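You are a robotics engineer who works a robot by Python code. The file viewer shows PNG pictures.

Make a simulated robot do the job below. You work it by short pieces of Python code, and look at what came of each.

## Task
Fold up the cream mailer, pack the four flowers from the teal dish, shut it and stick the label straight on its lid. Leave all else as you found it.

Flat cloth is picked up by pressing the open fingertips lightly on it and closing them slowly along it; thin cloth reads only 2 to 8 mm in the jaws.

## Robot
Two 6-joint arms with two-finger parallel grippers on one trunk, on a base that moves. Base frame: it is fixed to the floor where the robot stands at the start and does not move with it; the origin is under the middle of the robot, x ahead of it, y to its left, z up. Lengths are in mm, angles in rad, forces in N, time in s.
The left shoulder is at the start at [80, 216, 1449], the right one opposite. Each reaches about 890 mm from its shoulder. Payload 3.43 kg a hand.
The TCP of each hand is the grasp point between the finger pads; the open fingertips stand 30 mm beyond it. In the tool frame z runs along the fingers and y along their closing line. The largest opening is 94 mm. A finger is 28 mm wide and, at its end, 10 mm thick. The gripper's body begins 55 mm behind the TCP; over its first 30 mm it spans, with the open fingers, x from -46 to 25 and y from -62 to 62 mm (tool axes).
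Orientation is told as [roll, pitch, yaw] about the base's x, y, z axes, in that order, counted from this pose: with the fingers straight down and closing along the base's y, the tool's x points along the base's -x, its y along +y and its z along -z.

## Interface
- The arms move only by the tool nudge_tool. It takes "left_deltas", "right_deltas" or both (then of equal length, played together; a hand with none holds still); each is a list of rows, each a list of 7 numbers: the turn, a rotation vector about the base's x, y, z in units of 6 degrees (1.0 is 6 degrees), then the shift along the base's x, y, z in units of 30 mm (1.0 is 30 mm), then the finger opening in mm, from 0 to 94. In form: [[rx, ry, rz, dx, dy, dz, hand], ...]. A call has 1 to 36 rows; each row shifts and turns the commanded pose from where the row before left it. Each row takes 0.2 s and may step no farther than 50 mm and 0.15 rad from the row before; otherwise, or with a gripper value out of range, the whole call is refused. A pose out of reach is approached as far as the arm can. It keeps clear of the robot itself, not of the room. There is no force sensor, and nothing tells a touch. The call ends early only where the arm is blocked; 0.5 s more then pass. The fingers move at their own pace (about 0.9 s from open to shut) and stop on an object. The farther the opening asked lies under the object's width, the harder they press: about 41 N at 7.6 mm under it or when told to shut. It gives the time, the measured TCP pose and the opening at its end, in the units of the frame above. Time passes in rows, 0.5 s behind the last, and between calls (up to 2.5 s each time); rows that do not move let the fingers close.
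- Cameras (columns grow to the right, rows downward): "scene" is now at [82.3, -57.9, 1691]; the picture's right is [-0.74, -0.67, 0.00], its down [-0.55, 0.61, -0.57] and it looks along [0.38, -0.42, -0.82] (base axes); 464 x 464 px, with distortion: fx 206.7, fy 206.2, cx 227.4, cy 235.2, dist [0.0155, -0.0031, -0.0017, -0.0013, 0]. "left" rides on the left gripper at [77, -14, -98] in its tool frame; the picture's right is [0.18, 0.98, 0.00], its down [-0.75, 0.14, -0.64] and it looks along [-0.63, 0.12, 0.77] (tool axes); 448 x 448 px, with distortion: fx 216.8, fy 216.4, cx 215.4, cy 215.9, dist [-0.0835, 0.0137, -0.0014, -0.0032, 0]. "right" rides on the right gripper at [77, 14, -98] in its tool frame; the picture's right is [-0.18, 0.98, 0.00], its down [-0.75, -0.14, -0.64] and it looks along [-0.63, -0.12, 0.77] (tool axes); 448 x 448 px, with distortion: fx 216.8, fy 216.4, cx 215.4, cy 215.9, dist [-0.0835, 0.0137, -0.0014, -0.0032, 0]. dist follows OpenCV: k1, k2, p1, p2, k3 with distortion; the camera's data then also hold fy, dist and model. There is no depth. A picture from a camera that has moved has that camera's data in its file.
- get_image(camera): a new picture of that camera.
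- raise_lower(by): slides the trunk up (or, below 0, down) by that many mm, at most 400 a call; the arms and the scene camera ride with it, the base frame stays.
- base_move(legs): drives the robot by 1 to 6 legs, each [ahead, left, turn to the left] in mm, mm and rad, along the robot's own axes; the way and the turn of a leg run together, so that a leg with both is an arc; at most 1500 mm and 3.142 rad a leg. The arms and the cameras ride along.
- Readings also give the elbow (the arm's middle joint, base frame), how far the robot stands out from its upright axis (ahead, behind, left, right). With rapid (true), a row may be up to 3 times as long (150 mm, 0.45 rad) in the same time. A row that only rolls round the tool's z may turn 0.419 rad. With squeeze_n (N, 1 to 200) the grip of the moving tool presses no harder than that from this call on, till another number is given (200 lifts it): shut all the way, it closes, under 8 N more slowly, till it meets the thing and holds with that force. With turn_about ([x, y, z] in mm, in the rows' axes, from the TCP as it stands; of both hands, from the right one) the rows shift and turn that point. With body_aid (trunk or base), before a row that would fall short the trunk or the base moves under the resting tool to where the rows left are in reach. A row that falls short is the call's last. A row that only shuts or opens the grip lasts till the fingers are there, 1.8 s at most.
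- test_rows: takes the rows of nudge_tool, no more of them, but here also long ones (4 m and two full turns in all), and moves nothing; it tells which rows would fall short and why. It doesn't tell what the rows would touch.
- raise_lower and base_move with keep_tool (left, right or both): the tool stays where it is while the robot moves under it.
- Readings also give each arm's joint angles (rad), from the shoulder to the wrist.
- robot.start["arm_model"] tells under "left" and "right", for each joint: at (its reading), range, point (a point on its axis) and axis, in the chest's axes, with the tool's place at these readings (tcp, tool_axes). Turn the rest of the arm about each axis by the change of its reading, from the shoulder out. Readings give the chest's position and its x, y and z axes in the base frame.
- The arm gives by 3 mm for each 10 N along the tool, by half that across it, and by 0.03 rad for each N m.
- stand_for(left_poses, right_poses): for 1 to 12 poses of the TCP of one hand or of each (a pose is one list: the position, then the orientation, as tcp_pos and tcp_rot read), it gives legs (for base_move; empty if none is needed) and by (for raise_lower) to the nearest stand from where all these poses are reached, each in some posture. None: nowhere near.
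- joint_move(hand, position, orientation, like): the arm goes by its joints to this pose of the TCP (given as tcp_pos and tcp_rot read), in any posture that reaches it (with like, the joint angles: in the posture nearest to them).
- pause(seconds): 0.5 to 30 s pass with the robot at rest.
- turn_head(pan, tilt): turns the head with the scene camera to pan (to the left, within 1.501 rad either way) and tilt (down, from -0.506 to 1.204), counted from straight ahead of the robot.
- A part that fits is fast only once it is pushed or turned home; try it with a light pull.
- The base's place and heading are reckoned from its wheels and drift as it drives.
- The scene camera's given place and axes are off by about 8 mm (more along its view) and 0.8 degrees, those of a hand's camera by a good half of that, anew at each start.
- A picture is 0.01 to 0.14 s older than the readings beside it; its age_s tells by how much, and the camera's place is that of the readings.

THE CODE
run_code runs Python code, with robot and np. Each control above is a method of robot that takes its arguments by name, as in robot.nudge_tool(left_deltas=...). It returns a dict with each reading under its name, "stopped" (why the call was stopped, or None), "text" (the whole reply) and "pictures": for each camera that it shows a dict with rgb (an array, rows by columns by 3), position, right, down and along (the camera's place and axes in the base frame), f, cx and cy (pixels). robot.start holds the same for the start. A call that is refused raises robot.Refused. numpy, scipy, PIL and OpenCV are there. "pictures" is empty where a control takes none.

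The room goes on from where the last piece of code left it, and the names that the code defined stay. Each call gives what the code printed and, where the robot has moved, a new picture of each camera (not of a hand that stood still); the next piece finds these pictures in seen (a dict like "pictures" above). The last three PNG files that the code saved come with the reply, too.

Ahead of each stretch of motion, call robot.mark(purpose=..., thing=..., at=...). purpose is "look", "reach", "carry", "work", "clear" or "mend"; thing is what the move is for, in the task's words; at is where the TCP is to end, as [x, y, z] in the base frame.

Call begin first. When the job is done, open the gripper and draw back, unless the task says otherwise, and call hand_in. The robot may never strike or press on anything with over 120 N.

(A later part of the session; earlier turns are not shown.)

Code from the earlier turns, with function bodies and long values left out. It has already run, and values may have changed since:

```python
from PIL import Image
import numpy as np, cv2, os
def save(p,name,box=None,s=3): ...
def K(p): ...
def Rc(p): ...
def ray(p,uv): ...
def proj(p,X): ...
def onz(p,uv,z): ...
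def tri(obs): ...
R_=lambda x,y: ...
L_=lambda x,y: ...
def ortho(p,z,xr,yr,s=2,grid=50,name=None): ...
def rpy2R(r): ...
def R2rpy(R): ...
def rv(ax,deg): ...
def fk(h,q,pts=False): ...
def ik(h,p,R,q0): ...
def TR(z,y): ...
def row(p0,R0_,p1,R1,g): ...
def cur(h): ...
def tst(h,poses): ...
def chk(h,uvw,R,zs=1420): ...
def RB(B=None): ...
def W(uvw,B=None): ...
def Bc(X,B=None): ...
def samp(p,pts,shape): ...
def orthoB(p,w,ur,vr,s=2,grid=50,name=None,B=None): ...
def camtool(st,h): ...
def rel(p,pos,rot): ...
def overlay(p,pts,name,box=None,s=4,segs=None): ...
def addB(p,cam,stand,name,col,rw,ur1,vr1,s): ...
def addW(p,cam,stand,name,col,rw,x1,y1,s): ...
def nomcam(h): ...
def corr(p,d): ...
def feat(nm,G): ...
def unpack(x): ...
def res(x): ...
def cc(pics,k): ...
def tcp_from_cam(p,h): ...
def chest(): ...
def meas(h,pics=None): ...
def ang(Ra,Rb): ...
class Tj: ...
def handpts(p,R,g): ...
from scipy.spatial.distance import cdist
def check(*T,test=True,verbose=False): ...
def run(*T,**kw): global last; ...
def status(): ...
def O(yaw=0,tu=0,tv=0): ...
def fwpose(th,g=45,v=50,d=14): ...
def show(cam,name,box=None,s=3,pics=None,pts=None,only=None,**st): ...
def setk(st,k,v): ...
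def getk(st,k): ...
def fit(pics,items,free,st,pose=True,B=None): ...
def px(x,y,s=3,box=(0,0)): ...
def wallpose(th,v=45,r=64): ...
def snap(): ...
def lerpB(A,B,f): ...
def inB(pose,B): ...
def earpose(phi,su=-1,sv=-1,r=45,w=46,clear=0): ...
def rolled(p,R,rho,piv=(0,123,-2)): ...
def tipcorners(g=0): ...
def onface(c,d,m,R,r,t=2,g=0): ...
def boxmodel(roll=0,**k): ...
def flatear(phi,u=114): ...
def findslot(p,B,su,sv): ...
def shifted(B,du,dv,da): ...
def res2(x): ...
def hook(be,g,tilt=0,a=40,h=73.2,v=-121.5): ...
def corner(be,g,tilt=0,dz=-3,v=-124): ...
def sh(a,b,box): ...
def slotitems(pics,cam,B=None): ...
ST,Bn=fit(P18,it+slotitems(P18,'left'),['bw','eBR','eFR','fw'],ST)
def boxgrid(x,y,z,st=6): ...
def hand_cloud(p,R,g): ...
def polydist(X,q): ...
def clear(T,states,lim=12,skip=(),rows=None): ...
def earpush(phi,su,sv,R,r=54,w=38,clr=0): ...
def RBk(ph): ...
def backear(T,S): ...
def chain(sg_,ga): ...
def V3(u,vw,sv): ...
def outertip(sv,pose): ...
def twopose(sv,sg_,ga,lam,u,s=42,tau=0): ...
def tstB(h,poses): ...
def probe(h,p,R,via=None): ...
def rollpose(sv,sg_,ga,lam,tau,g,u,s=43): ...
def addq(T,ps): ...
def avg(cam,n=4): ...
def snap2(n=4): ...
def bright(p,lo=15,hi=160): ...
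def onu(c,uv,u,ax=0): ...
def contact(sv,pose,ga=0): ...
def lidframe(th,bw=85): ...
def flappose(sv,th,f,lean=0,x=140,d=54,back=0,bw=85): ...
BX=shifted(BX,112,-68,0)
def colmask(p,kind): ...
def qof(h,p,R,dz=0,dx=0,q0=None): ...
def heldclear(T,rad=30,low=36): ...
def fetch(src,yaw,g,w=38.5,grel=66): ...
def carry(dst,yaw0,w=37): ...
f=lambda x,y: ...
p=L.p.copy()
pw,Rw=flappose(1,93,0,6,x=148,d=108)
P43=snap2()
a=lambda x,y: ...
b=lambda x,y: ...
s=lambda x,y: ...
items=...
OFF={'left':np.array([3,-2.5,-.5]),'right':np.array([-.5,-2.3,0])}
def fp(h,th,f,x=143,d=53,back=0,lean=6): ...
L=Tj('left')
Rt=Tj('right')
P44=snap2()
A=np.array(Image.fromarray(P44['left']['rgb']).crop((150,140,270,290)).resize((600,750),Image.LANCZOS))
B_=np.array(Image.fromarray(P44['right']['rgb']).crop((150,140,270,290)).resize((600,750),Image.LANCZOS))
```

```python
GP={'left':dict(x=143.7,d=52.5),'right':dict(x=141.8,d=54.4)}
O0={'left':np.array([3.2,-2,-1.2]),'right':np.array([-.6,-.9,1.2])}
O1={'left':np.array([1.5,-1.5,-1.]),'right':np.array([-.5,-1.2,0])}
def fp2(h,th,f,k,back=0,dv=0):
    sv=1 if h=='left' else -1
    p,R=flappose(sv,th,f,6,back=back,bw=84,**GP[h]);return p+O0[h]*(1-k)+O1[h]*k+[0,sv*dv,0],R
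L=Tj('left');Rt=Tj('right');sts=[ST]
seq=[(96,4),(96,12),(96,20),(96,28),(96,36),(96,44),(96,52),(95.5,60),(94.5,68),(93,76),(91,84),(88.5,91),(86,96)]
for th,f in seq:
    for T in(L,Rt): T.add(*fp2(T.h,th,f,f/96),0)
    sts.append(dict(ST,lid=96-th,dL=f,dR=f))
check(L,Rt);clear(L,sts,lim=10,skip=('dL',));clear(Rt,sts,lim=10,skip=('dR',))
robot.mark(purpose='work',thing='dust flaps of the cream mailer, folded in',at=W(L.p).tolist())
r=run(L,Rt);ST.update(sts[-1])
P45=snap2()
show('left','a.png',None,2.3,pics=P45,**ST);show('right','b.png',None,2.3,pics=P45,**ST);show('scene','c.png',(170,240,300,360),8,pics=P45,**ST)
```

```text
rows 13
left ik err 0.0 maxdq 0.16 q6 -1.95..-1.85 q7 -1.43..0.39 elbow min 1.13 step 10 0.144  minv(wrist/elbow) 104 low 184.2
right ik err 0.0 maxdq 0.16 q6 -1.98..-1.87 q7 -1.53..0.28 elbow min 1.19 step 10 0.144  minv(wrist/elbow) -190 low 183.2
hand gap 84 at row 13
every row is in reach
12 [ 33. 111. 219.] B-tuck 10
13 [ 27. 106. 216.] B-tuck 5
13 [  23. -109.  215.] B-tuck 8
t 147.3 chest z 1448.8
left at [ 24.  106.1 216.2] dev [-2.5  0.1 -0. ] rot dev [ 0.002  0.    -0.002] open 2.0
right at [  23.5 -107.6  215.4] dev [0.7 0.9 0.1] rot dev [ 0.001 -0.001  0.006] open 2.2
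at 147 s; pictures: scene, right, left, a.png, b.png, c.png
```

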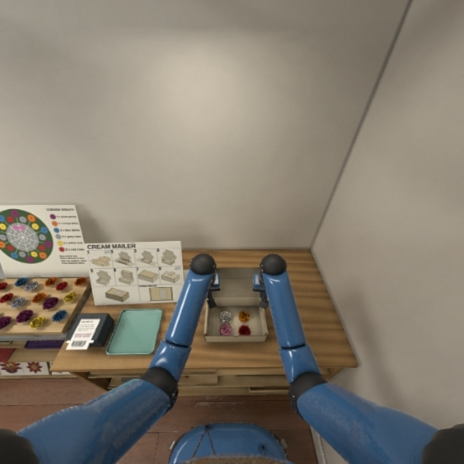

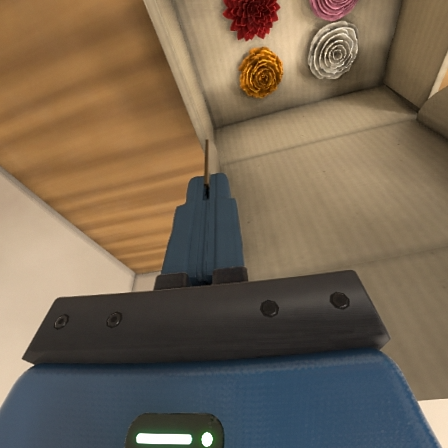

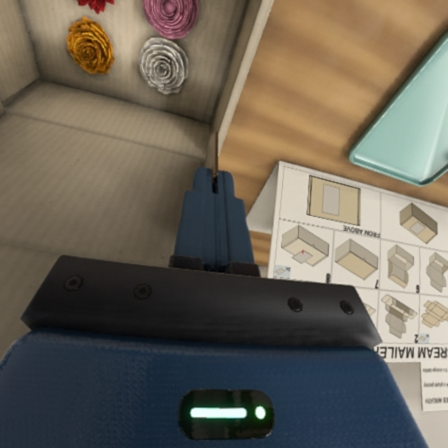

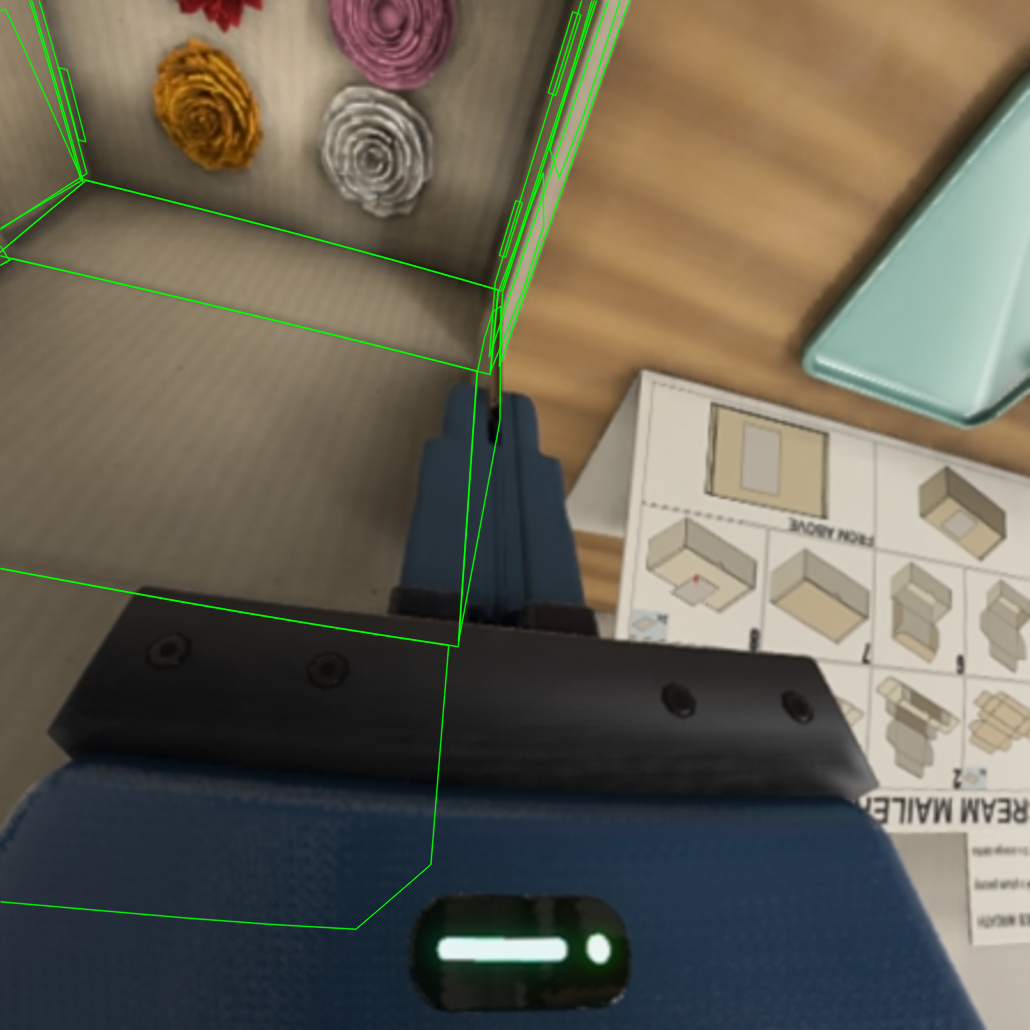

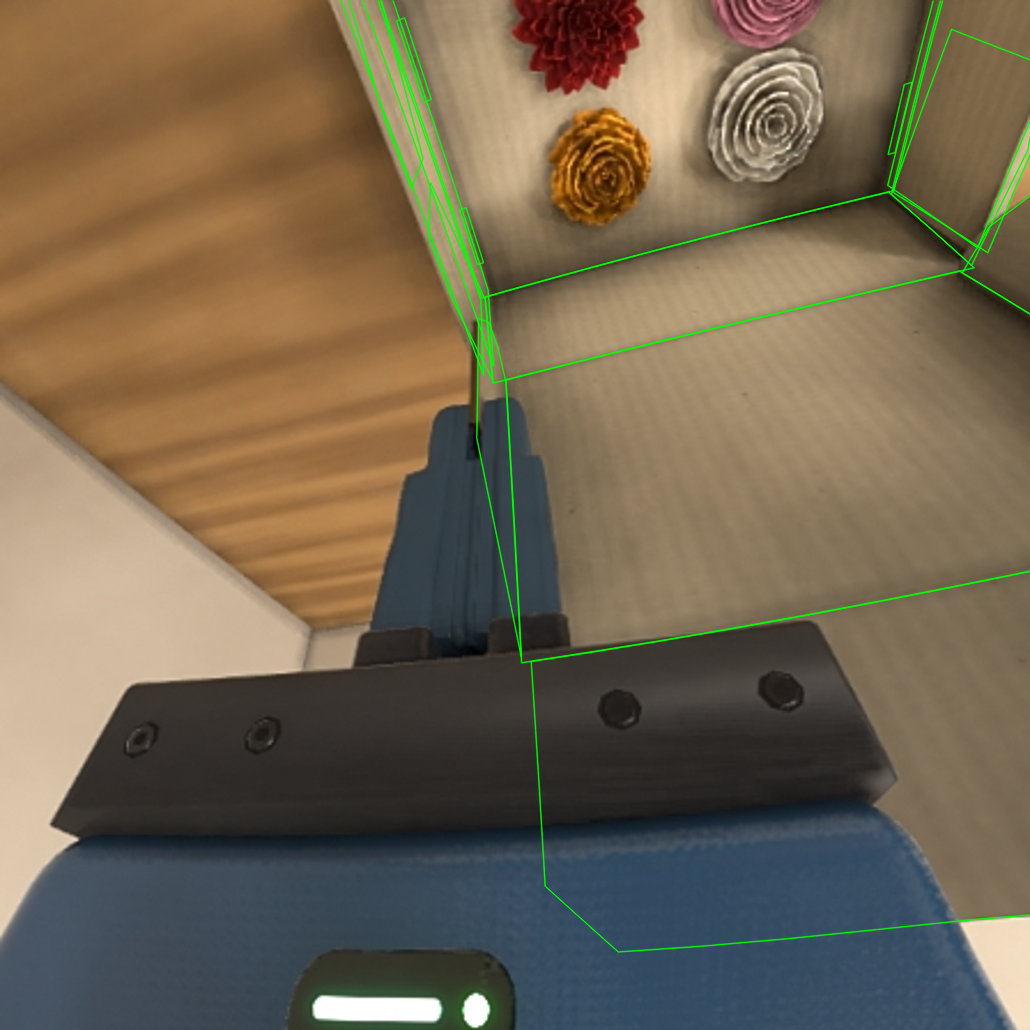

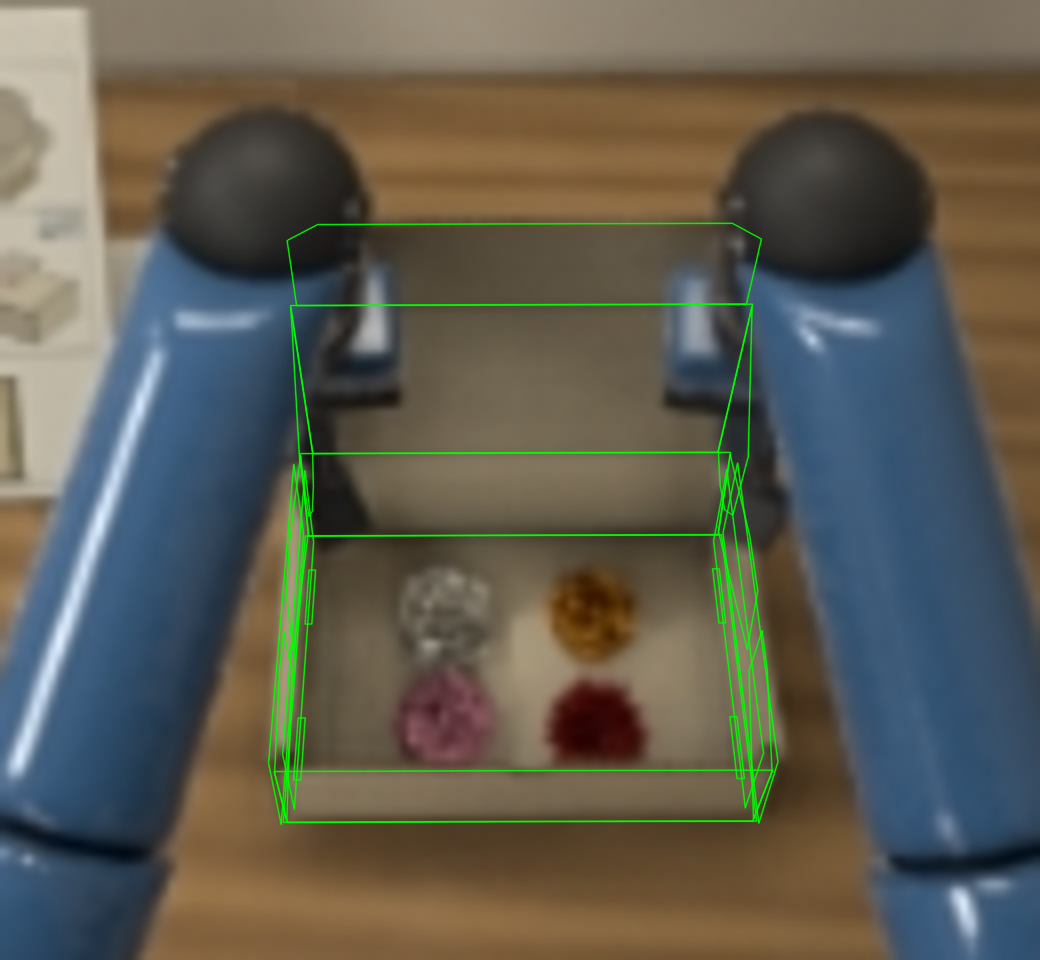

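```python
L=Tj('left');Rt=Tj('right');sts=[dict(ST)]
for th,f in [(82,96),(76,96),(69.5,96),(63,96),(56.5,96),(50,95),(44,94),(40,93)]:
    for T in(L,Rt): T.add(*fp2(T.h,th,f,1),0)
    sts.append(dict(ST,lid=96-th,dL=f,dR=f))
check(L,Rt);clear(L,sts,lim=15,skip=('dL','tuck'));clear(Rt,sts,lim=15,skip=('dR','tuck'))
t=robot.test_rows(left_deltas=L.rows(),right_deltas=Rt.rows())['text']
if 'every row' in t:
    robot.mark(purpose='work',thing='lid of the cream mailer, lowered with its dust flaps inside',at=W(L.p).tolist())
    r=run(L,Rt);ST.update(sts[-1])
    P46=snap2()
    show('left','a.png',None,2.3,pics=P46,**ST);show('right','b.png',None,2.3,pics=P46,**ST);show('scene','c.png',(170,260,300,380),8,pics=P46,**ST)
```

```text
rows 8
left ik err 0.0 maxdq 0.18 q6 -1.85..-0.77 q7 0.39..0.91 elbow min 1.68 step 17 0.115  minv(wrist/elbow) 104 low 92.1
right ik err 0.0 maxdq 0.20 q6 -1.87..-0.65 q7 0.28..0.68 elbow min 1.76 step 17 0.115  minv(wrist/elbow) -221 low 90.4
hand gap 84 at row 5
every row is in reach
t 149.6 chest z 1448.3
left at [-57.1 108.6 129.8] dev [-1.9 -0.1  1. ] rot dev [0.    0.002 0.003] open 1.8
right at [ -55.7 -110.   128.1] dev [1.2 1.4 1. ] rot dev [-0.003  0.003  0.001] open 2.2
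at 150 s; pictures: scene, right, left, a.png, b.png, c.png
```

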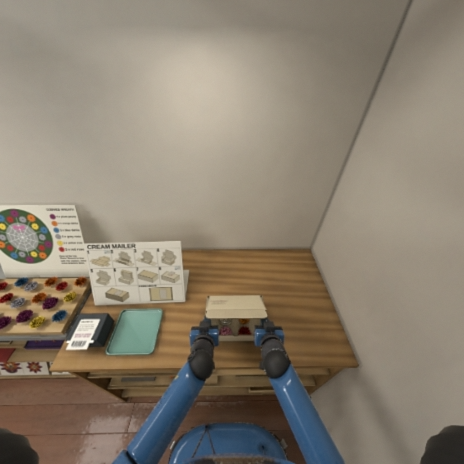

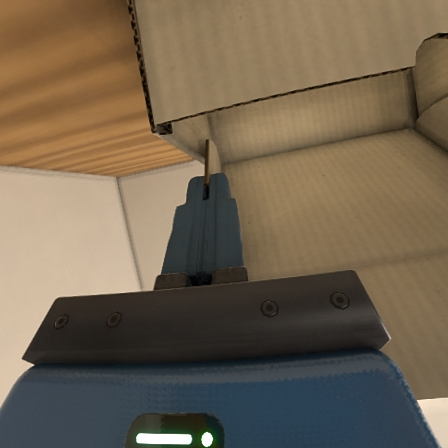

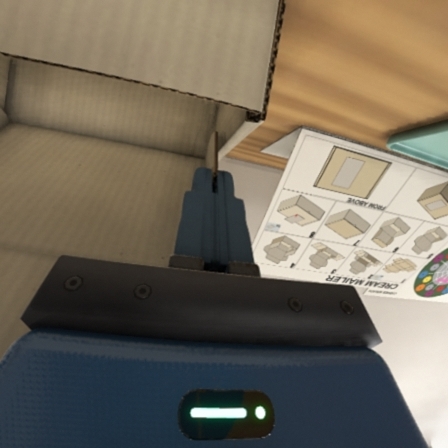

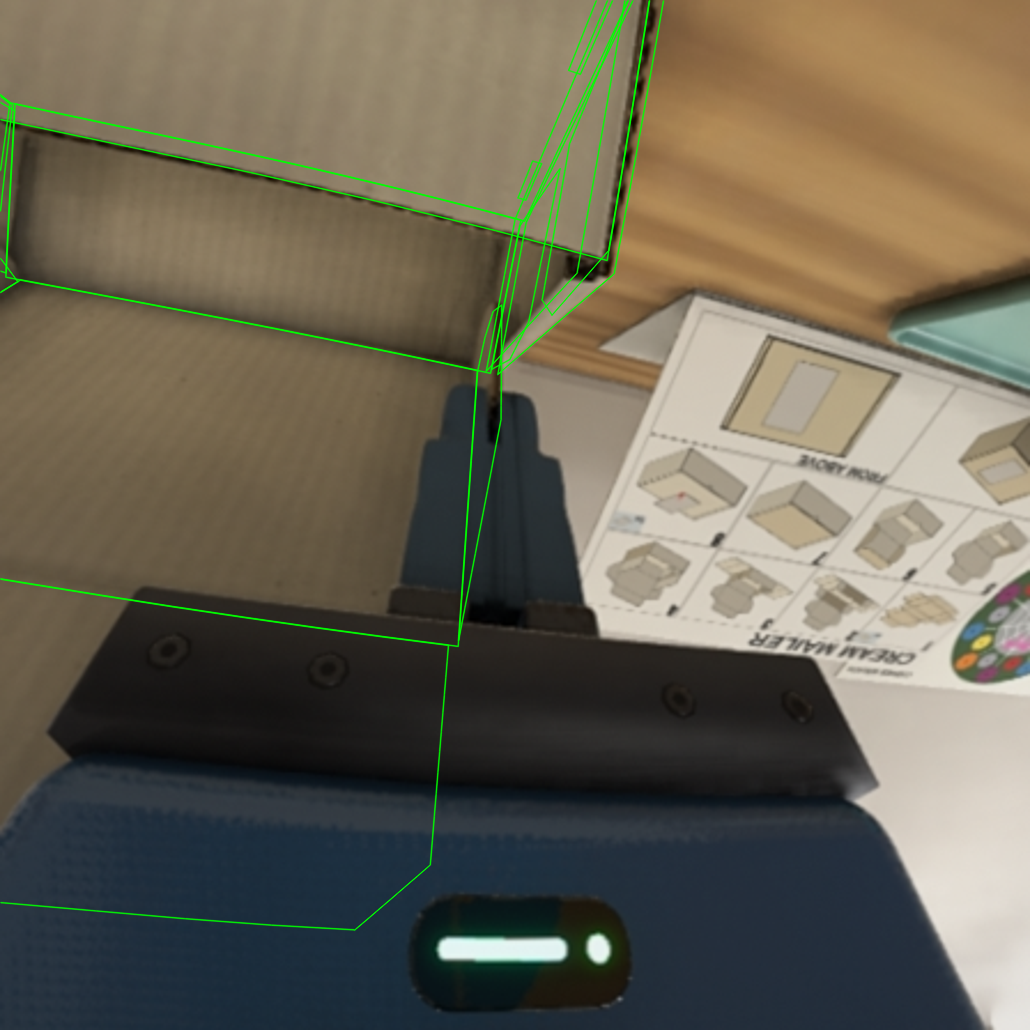

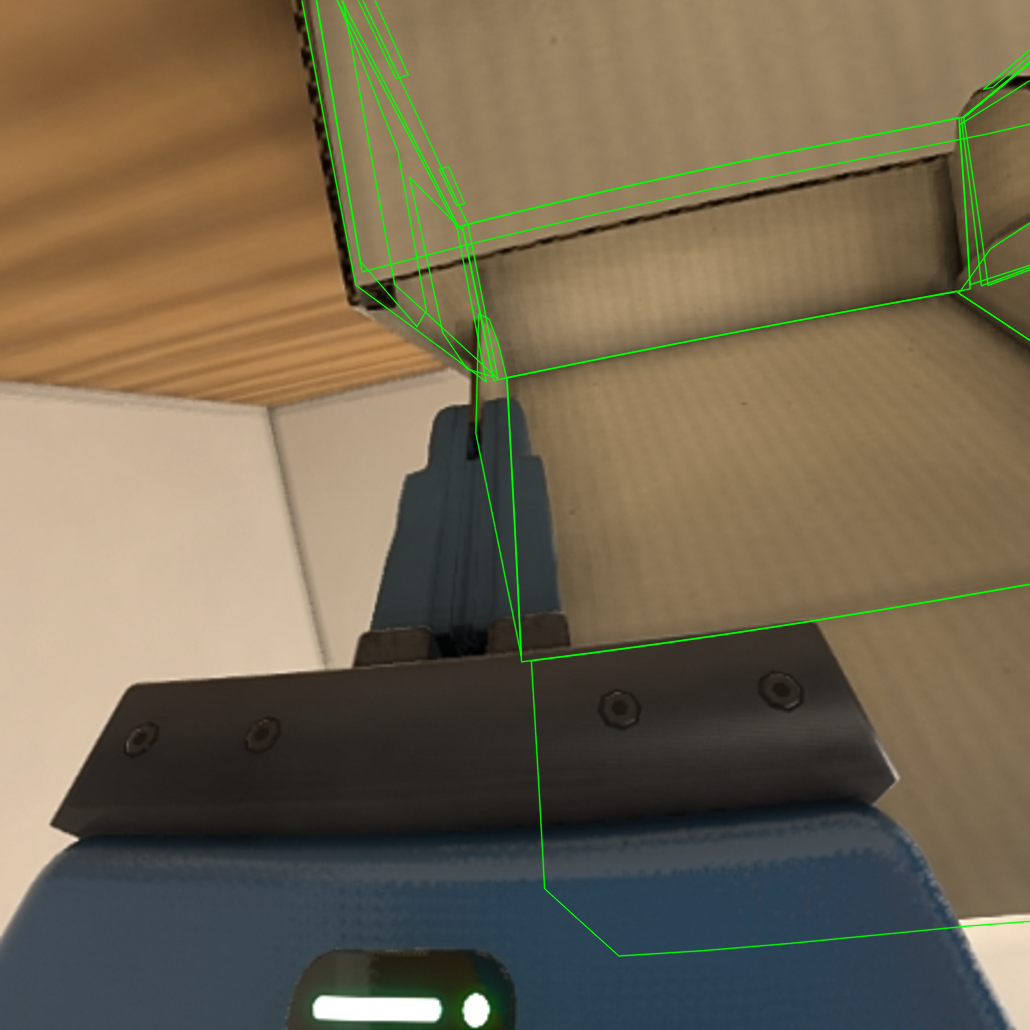

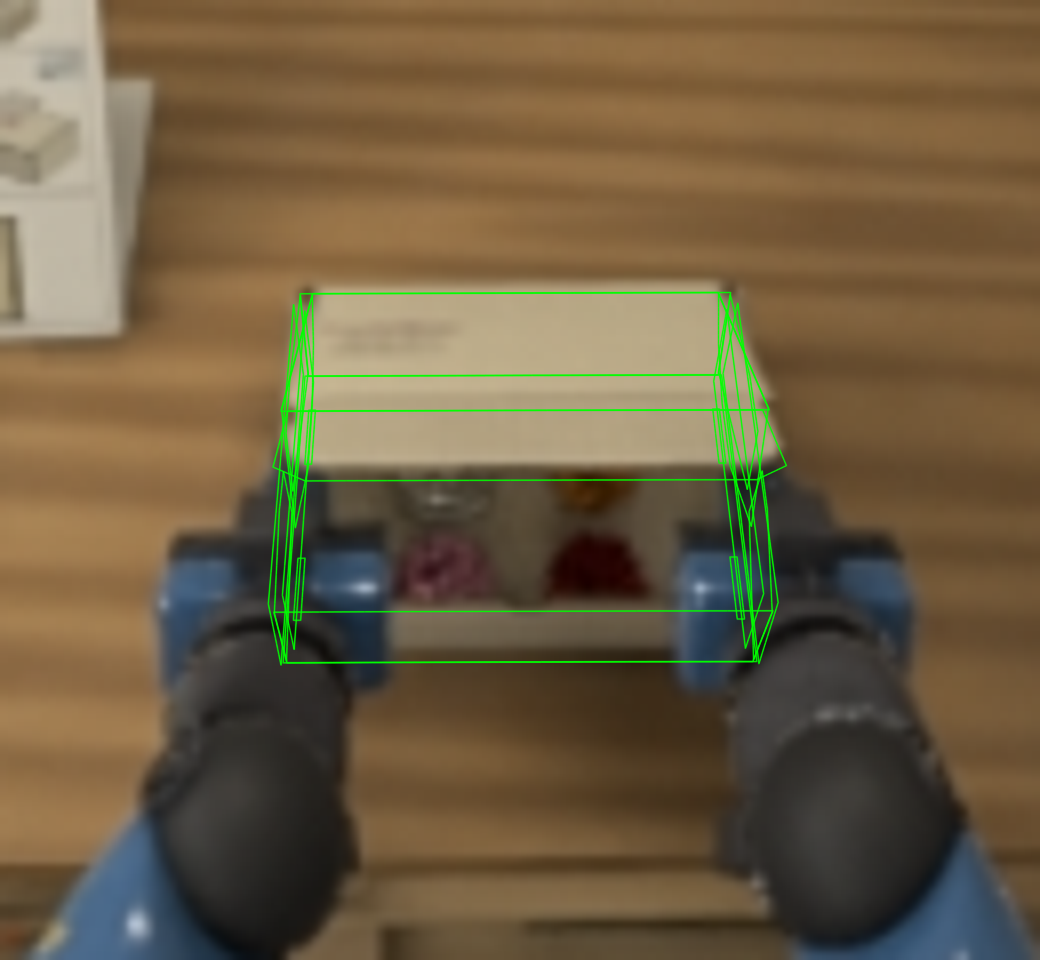

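```python
a=lambda x,y:px(x,y,2.3)
items=[('right',a(357,288),'fw',1),('right',a(900,165),'fw',(1,2)),('right',a(310,30),'fw',(0,1)),('right',a(520,376),'bw',(1,2)),('right',a(955,290),'bw',2),('right',a(1000,917),'tuck',(2,3)),
('left',a(606,262),'fw',2),('left',a(50,133),'fw',(1,2)),('left',a(645,30),'fw',(2,3)),('left',a(450,365),'bw',(1,2)),('left',a(12,277),'bw',1)]
s_,Bn=fit(P46,items,['bw','lid'],ST)
def tuckgeo(th,f,bw=84):
    H,ex,n=lidframe(th,bw);Cc=H+156*ex;t=np.radians(th-f);d=np.array([-np.cos(t),0,np.sin(t)]);m=np.array([np.sin(t),0,np.cos(t)])
    return Cc,d,m
for tu in(20,28,36):
    out=[]
    for th,f in((40,0),(40,40),(38,75),(25,102)):
        Cc,d,m=tuckgeo(th,f);R=O(0,tu);p=Cc+62*d-28.5*R[:,2]+[0,15,12*(f==0)]
        q,e,PP=qof('right',p,R);out.append('%.2f/%.2f(%.0f) %s'%(q[5],q[3],e,probe('right',p,R)[0]))
    print(tu,out)
```

```text
shift [ 0.6 -0.9  0. ] turn -0.1 {'fw': np.float64(86.6), 'eFR': np.int64(85), 'eBR': np.int64(85), 'bw': np.float64(81.5), 'eBL': np.int64(88), 'eFL': np.int64(88), 'sL': array([90, 88, 92]), 'sR': array([90, 88, 92]), 'lid': np.float64(58.0), 'dL': np.int64(93), 'dR': np.int64(93)} res [ 0.8 -6.6  3.6  2.5  0.5  2.6  0.2  3.4 -1.9 -0.6  0.4  1.7  0.2 -1.2  0.3]
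20 ['-1.92/2.12(0) ok', '-1.77/2.05(0) ok', '-1.63/1.93(0) ok', '-1.46/1.75(0) ok']
28 ['-1.78/2.17(0) ok', '-1.63/2.09(0) ok', '-1.49/1.97(0) ok', '-1.32/1.78(0) ok']
36 ['-1.63/2.19(0) ok', '-1.49/2.10(0) ok', '-1.36/1.98(0) ok', '-1.19/1.78(0) ok']
at 150 s; pictures: scene
```

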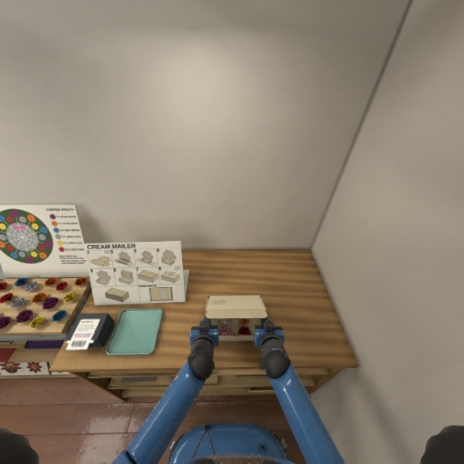

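```python
Rt=Tj('right')
Rt.add(Rt.p,None,18).add(*fp2('right',40,92,1,back=4,dv=1),18).add(*fp2('right',40,91,1,back=26,dv=5),18).add(*fp2('right',40,90,1,back=46,dv=22),18)
Cc,d,m=tuckgeo(40,0);Rb=O(0,24);E=Cc+70*d+[2,0,0]
pB=E+[0,10,0]-(28.5+10)*Rb[:,2]-3*Rb[:,0];print(E,pB)
Rt.via([([-104,-142,190],O(0,45),0),([-108,-138,232],O(0,36)),([-108,-112,264],O(0,28)),([-104,-55,268],O(0,25)),(pB,Rb)],v=36,w=.145)
check(Rt);clear(Rt,ST,lim=12,skip=())
F,Bd=hand_cloud(*Rt.L[-1]);F2,Bd2=hand_cloud(*Tj('left').L[0]);print(cdist(np.vstack([F,Bd]),np.vstack([F2,Bd2])).min())
```

```text
[-83.973   0.    222.843] [-96.892  10.    259.234]
rows 12
right ik err 0.0 maxdq 0.29 q6 -1.87..-0.65 q7 0.21..0.68 elbow min 1.88 step 34 0.128  minv(wrist/elbow) -229 low 90.4
hand gap 30 at row 12
every row is in reach
0 [ -57. -111.  127.] B-tuck 11, f-dR 1
1 [ -57. -111.  127.] B-tuck 11, f-dR 8
2 [ -60. -113.  129.] f-dR 6
3 [ -78. -118.  142.] f-dR 1
12 [-97.  10. 259.] f-tuck 9
26.785158287196722
at 150 s; pictures: scene
```

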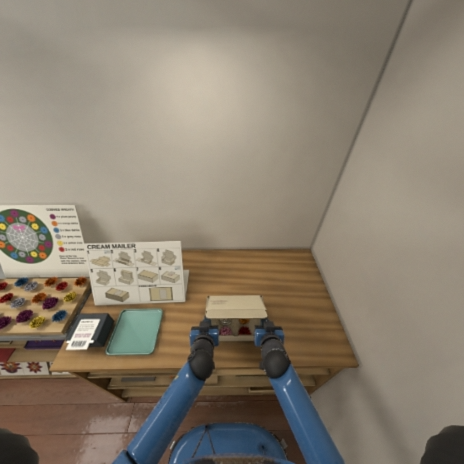

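```python
Rt=Tj('right')
Rt.add(Rt.p,None,20).add(*fp2('right',40,91,1,back=12,dv=1),20).add(*fp2('right',40,90,1,back=35,dv=3),20).add(*fp2('right',40,90,1,back=48,dv=24),20)
pB=E+[0,-5,0]-(28.5+10)*Rb[:,2]-3*Rb[:,0]
Rt.via([([-105,-143,190],O(0,45),0),([-108,-138,232],O(0,36)),([-108,-112,264],O(0,28)),([-104,-58,268],O(0,25)),(pB,Rb)],v=36,w=.145)
check(Rt);clear(Rt,dict(ST,dR=88),lim=12,skip=())
robot.mark(purpose='reach',thing='tuck flap of the cream mailer',at=W(Rt.p).tolist())
r=run(Rt);ST['dR']=88
P47=snap2()
show('left','a.png',None,2.3,pics=P47,**ST);show('right','b.png',None,2.3,pics=P47,**ST);show('scene','c.png',(170,260,300,380),8,pics=P47,**ST)
```

```text
rows 11
right ik err 0.0 maxdq 0.31 q6 -1.87..-0.64 q7 0.22..0.68 elbow min 1.88 step 35 0.138  minv(wrist/elbow) -233 low 90.4
hand gap 45 at row 11
every row is in reach
0 [ -57. -111.  127.] B-tuck 11, f-dR 0
1 [ -57. -111.  127.] B-tuck 11, f-dR 5
2 [ -67. -114.  134.] f-dR 9
3 [ -86. -117.  147.] f-dR 12
11 [-97.  -5. 259.] f-tuck 9
t 152.8 chest z 1448.1
left at [-57.4 109.4 129.4] dev [-2.3  0.6  0.6] rot dev [0.002 0.001 0.003] open 1.8
right at [-95.5  -2.7 260.7] dev [1.4 2.3 1.5] rot dev [-0.004  0.003  0.001] open 0.0
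at 153 s; pictures: scene, right, a.png, b.png, c.png
```

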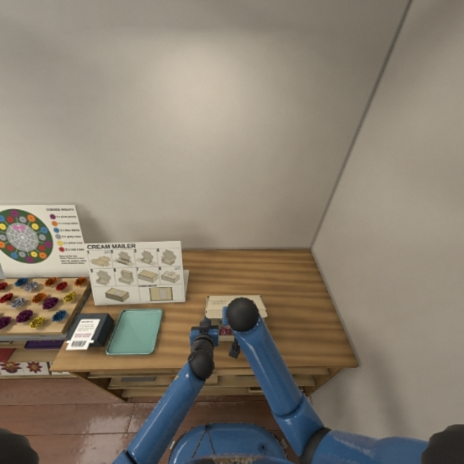

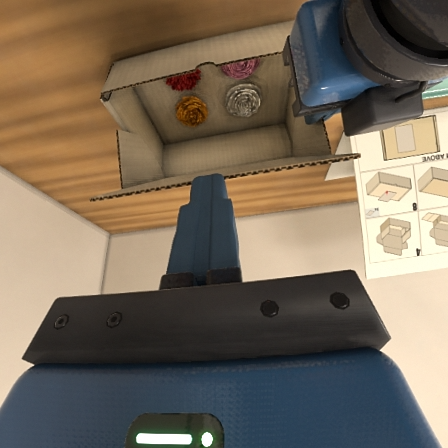

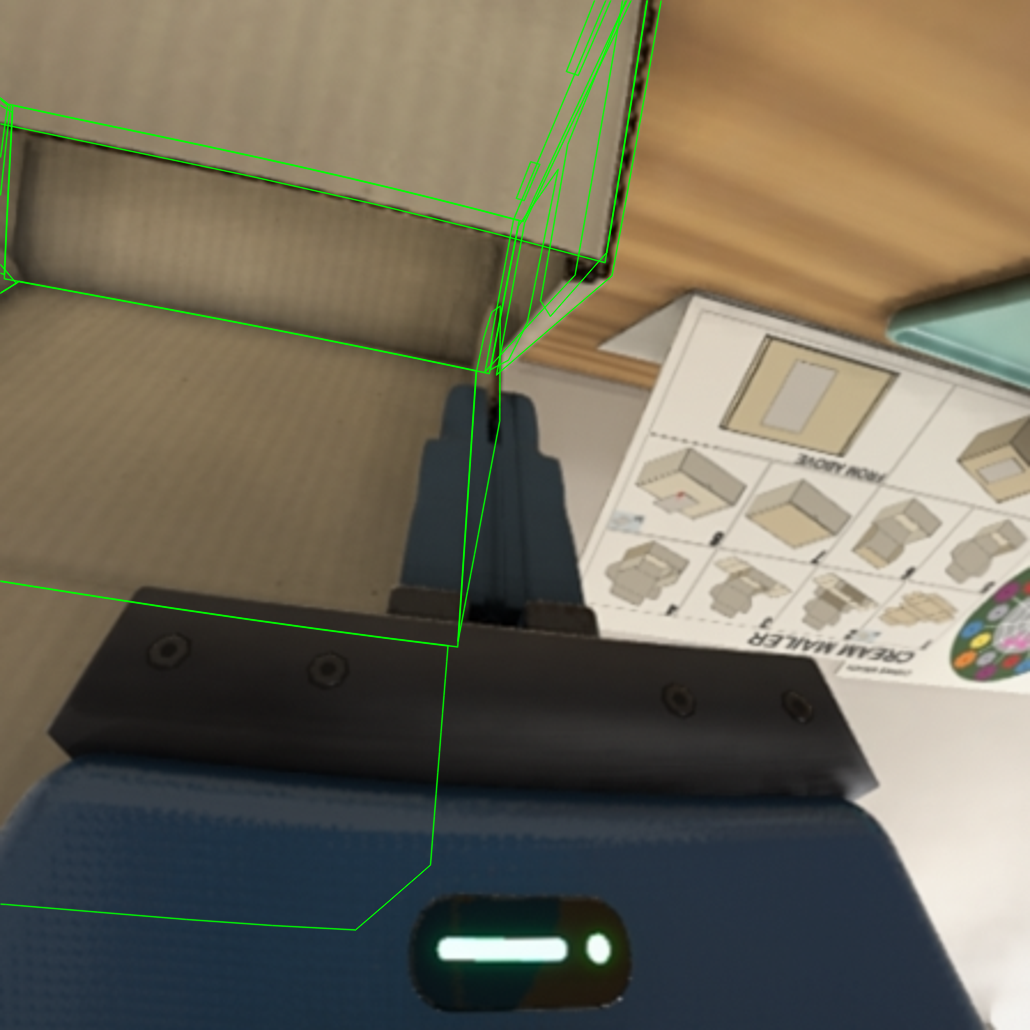

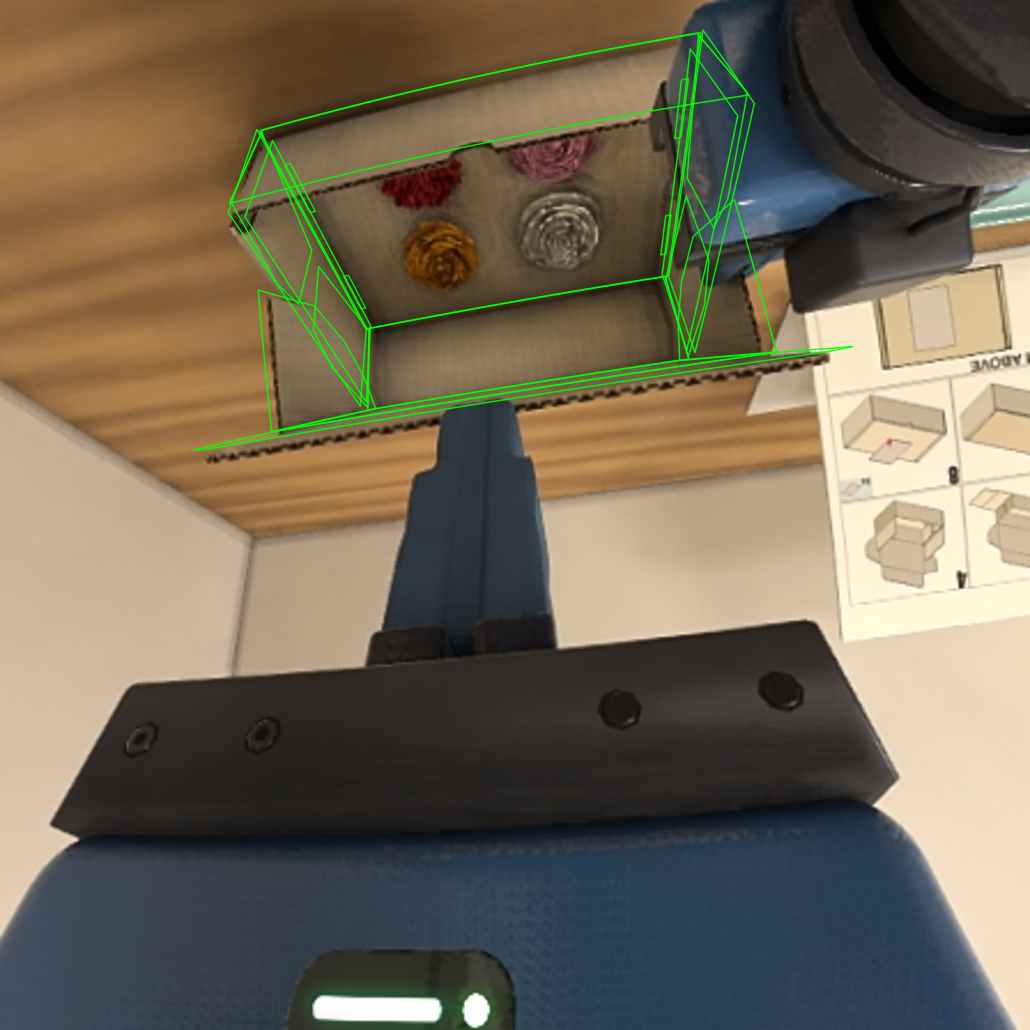

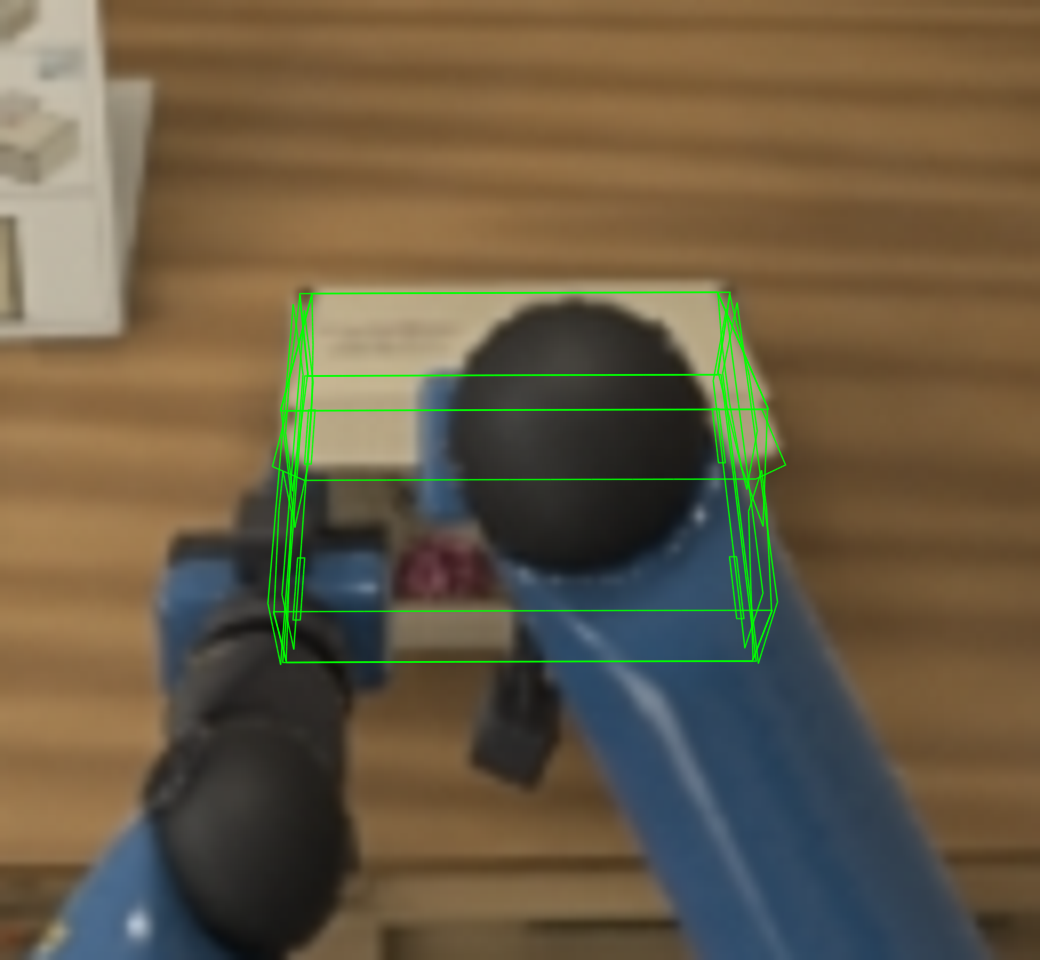

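```python
a=lambda x,y:px(x,y,2.3)
items=[('right',a(235,215),'fw',1),('right',a(620,124),'fw',(1,2)),('right',a(266,137),'fw',0),('right',a(620,55),'fw',(0,3)),('right',a(372,330),'base',3),('right',a(668,279),'base',2),
('right',a(300,444),'tuck',(2,3)),('right',a(760,369),'tuck',(2,3)),('right',a(279,430),'lid',1),('right',a(760,352),'lid',2),
('left',a(608,264),'fw',2),('left',a(50,137),'fw',(1,2)),('left',a(648,30),'fw',(2,3)),('left',a(450,365),'bw',(1,2))]
s_,Bn=fit(P47,items,['bw','lid','fw'],ST)
show('right','b.png',(70,0,390,220),3.3,pics=P47,B=Bn,**s_)
c=cc(P47,'right')
print('edge',Bc(tri([(c,a(560,402)),(cc(P47,'scene'),px(545,464,8,(170,260)))])[0]))
```

```text
shift [3.4 1.7 0. ] turn 0.5 {'fw': np.float64(85.8), 'eFR': np.int64(85), 'eBR': np.int64(85), 'bw': np.float64(82.2), 'eBL': np.int64(88), 'eFL': np.int64(88), 'sL': array([90, 88, 92]), 'sR': array([90, 88, 92]), 'lid': np.float64(58.0), 'dL': np.int64(93), 'dR': np.int64(88)} res [ 0.  -2.7  1.1  0.9 -0.1  0.7 -0.3  0.7  0.8 -0.7  0.9  0.4  0.2  3.2  7.6  2.1 -0.5  0.6 -0.6  1.3 -0.3]
edge [-83.554   5.828 227.296]
at 153 s; pictures: b.png
```

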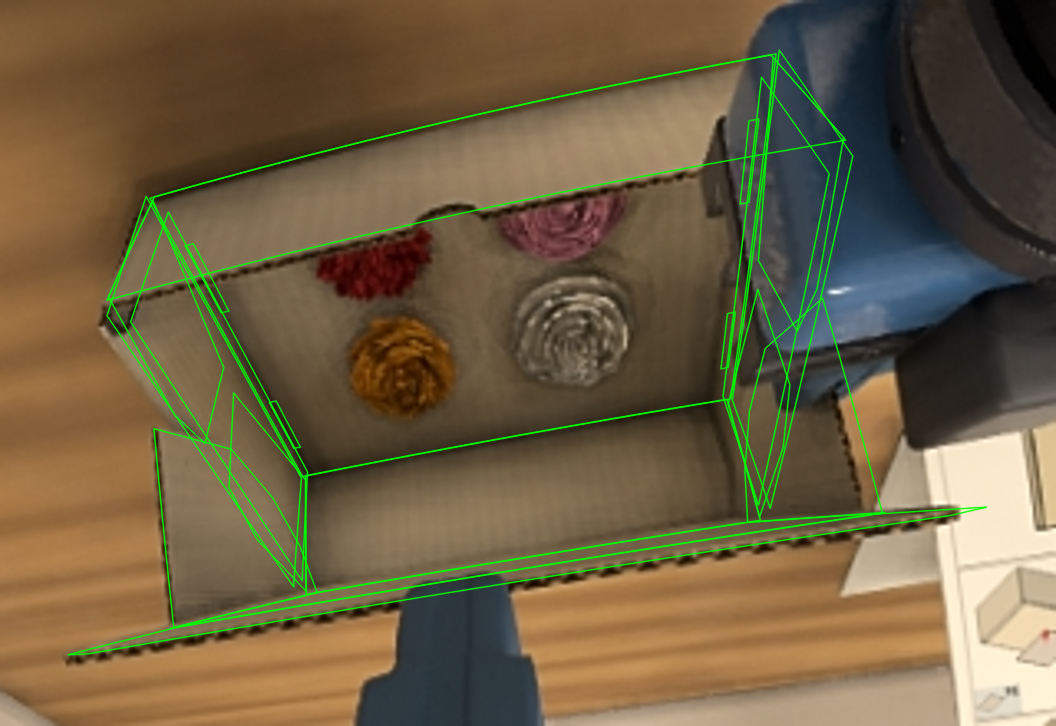

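```python
L=Tj('left')
L.add(L.p,None,20).add(*fp2('left',40,91,1,back=12,dv=1),20).add(*fp2('left',40,90,1,back=35,dv=4),20).add(*fp2('left',40,88,1,back=46,dv=26),20)
Bn=shifted(BX,4.5,.7,.2)
RA=O(-90,0,-25);cA=np.array([-35,125.5,81.5]);pA=cA-28.5*RA[:,2]+6.5*RA[:,0];print(pA)
pA1,RA1=inB((pA+[1.5,-1,12],RA),Bn)
L.via([([-92,165,152],O(-14,42,-6),0),([-72,170,143],O(-45,22,-16)),([-45,158,131],O(-75,7,-23)),(pA1,RA1)],v=30,w=.145)
st=dict(ST,dL=88,B=Bn)
check(L);clear(L,st,lim=12)
t=robot.test_rows(left_deltas=L.rows())['text']
if 'every row' in t:
    robot.mark(purpose='reach',thing='left side wall of the cream mailer, to hold it down',at=W(L.p).tolist())
    r=run(L);BX=Bn;ST['dL']=88
    P48=snap2()
    show('left','a.png',None,2.3,pics=P48,**ST);show('right','b.png',(70,0,390,220),3.3,pics=P48,**ST);show('scene','c.png',(170,260,300,380),8,pics=P48,**ST)
```

```text
[-35.    143.436 104.583]
rows 16
left ik err 0.0 maxdq 0.37 q6 -1.69..-0.78 q7 -1.48..0.91 elbow min 1.56 step 26 0.143  minv(wrist/elbow) 108 low 83.5
hand gap 45 at row 0
every row is in reach
0 [-55. 109. 129.] B-tuck 12, f-dL 1
1 [-55. 109. 129.] B-tuck 12, f-dL 2
2 [-65. 112. 135.] f-dL 6
15 [-37. 152. 125.] f-dL 10
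16 [-29. 143. 117.] f-dL 3
t 157.1 chest z 1448.1
left at [-32.3 144.9 116.9] dev [-2.8  1.8  0.3] rot dev [0.001 0.001 0.002] open 0.4
right at [-95.   -2.4 260.1] dev [1.9 2.6 0.9] rot dev [-0.003  0.003  0.002] open 0.0
at 157 s; pictures: scene, left, a.png, b.png, c.png
```

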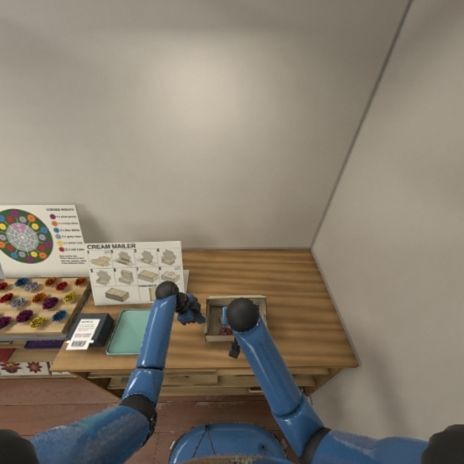

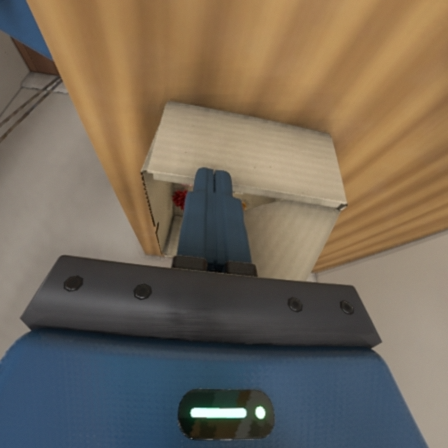

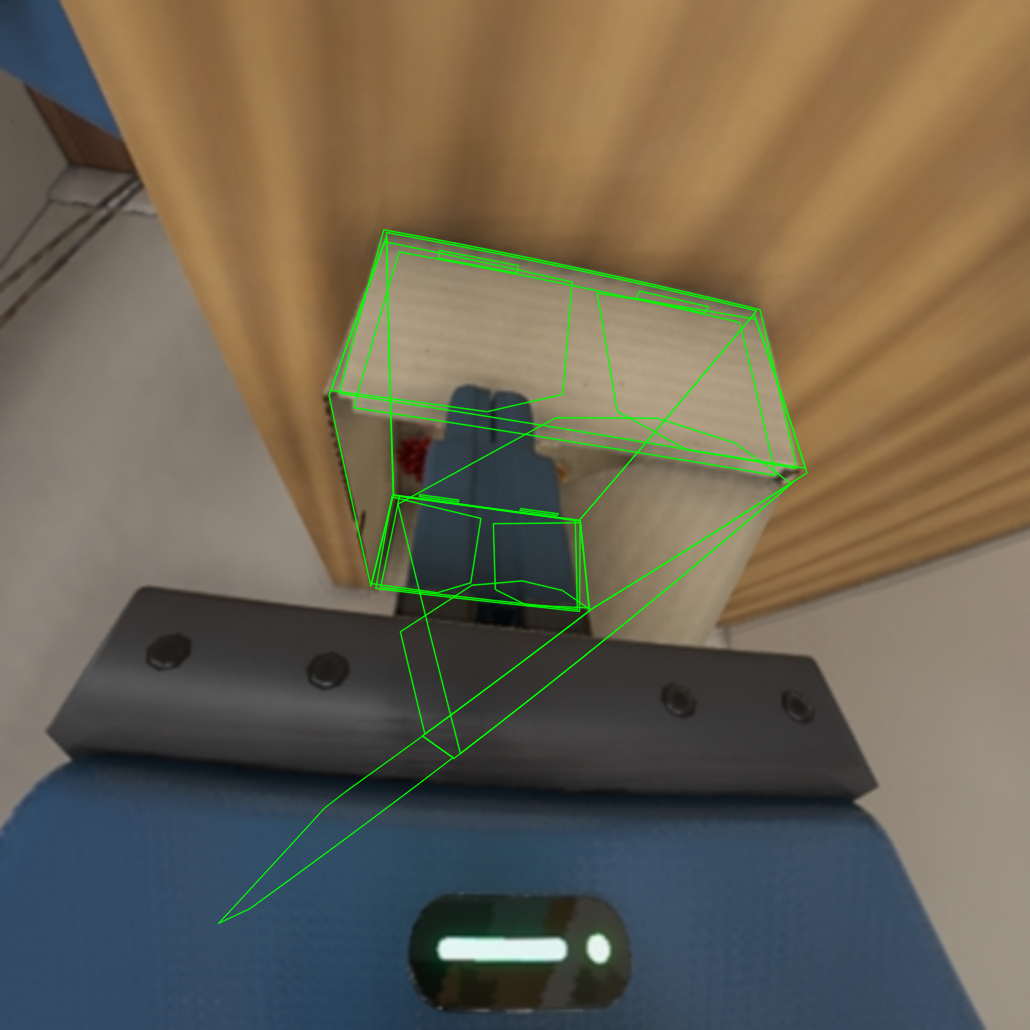

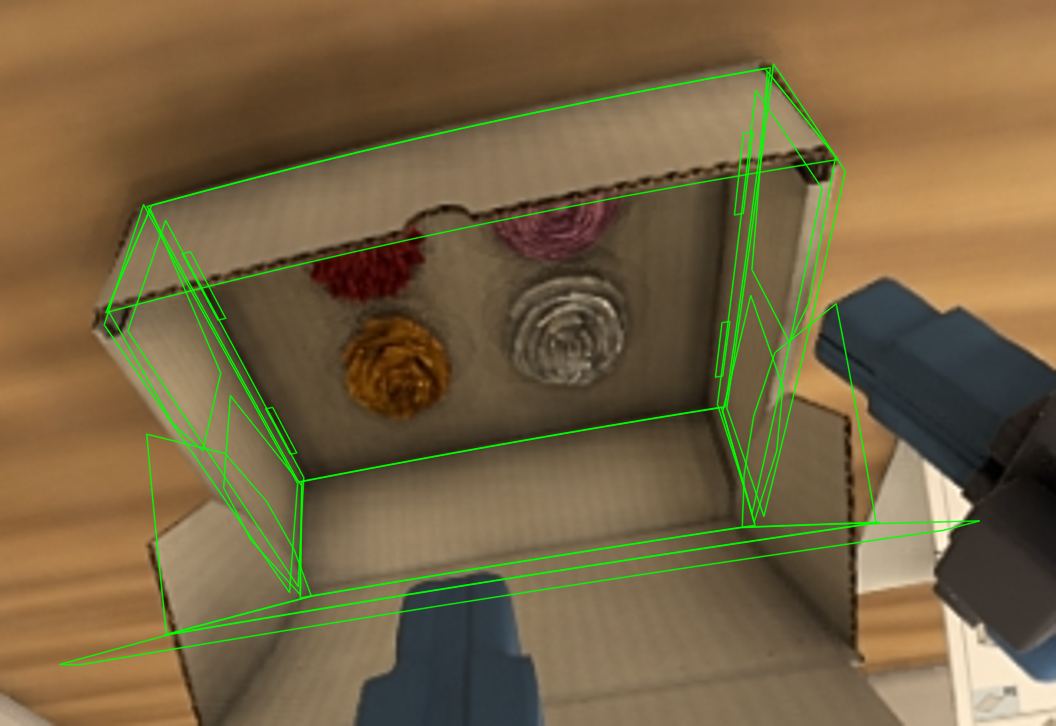

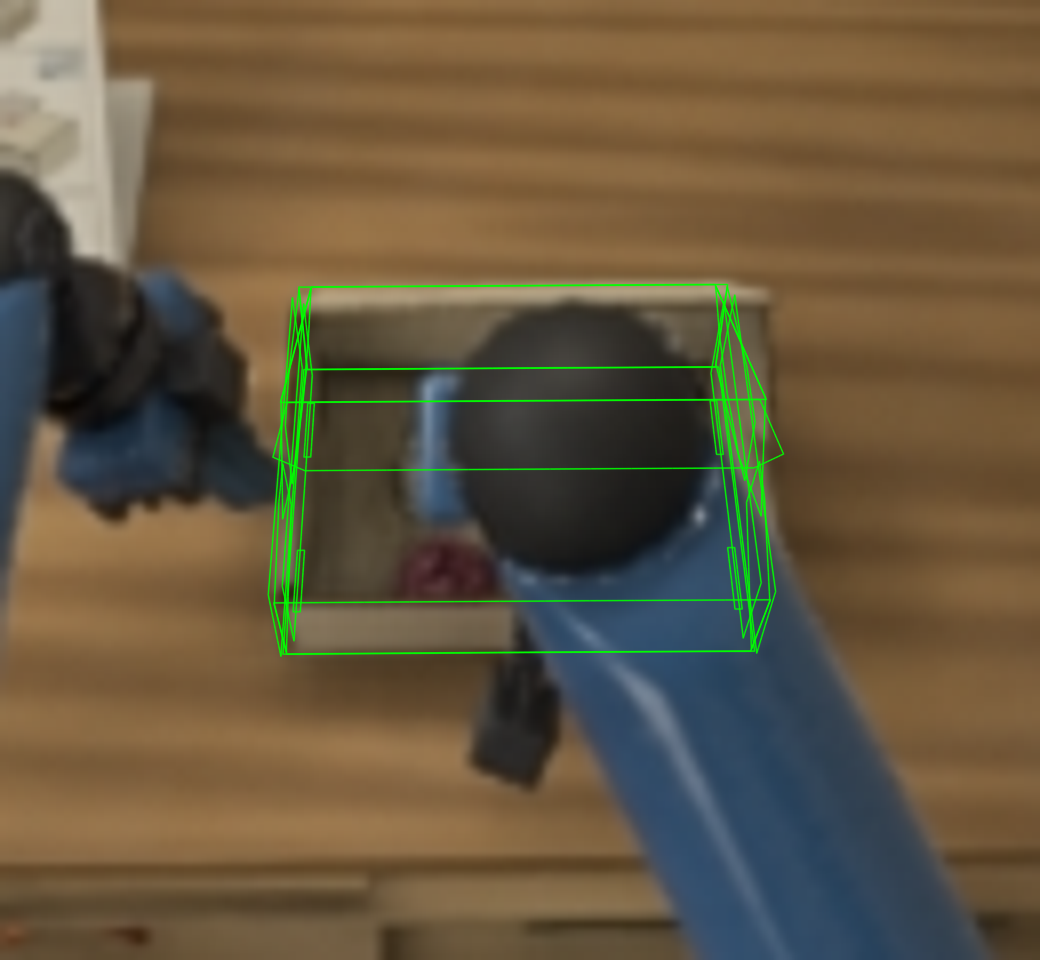

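```python
save(P48['left'],'a.png',(225,170,365,300),7);save(P48['right'],'b.png',(80,60,380,300),3.6)
a=lambda x,y:px(x,y,3.3,(70,0));s=lambda x,y:px(x,y,8,(170,260))
items=[('right',a(150,545),'dR',4),('right',a(850,418),'dL',4),('right',a(860,662),'lid',2),('right',a(600,695),'lid',(1,2)),('right',a(100,305),'fw',1),('right',a(828,150),'fw',2),('right',a(143,210),'fw',0),('right',a(770,66),'fw',3),('scene',s(400,305),'tuck',(2,3))]
s_,Bn=fit(P48,items,['lid','dL','dR'],dict(ST,lid=40))
show('right','c.png',(80,60,380,300),3.6,pics=P48,B=Bn,only=['dL','dR','lid','tuck','iL','iR','bw'],**s_)
```

```text
shift [-1.3 -2.6  0. ] turn 0.2 {'fw': np.float64(86.6), 'eFR': np.int64(85), 'eBR': np.int64(85), 'bw': np.int64(84), 'eBL': np.int64(88), 'eFL': np.int64(88), 'sL': array([90, 88, 92]), 'sR': array([90, 88, 92]), 'lid': np.float64(40.0), 'dL': np.float64(89.6), 'dR': np.float64(90.0)} res [-0.  -0.1  0.1  1.2  2.9 -0.9 -0.6 -1.1  1.9  0.4  1.4  0.2 -1.8 -3.8 -0.6  1.9]
at 157 s; pictures: a.png, b.png, c.png
```

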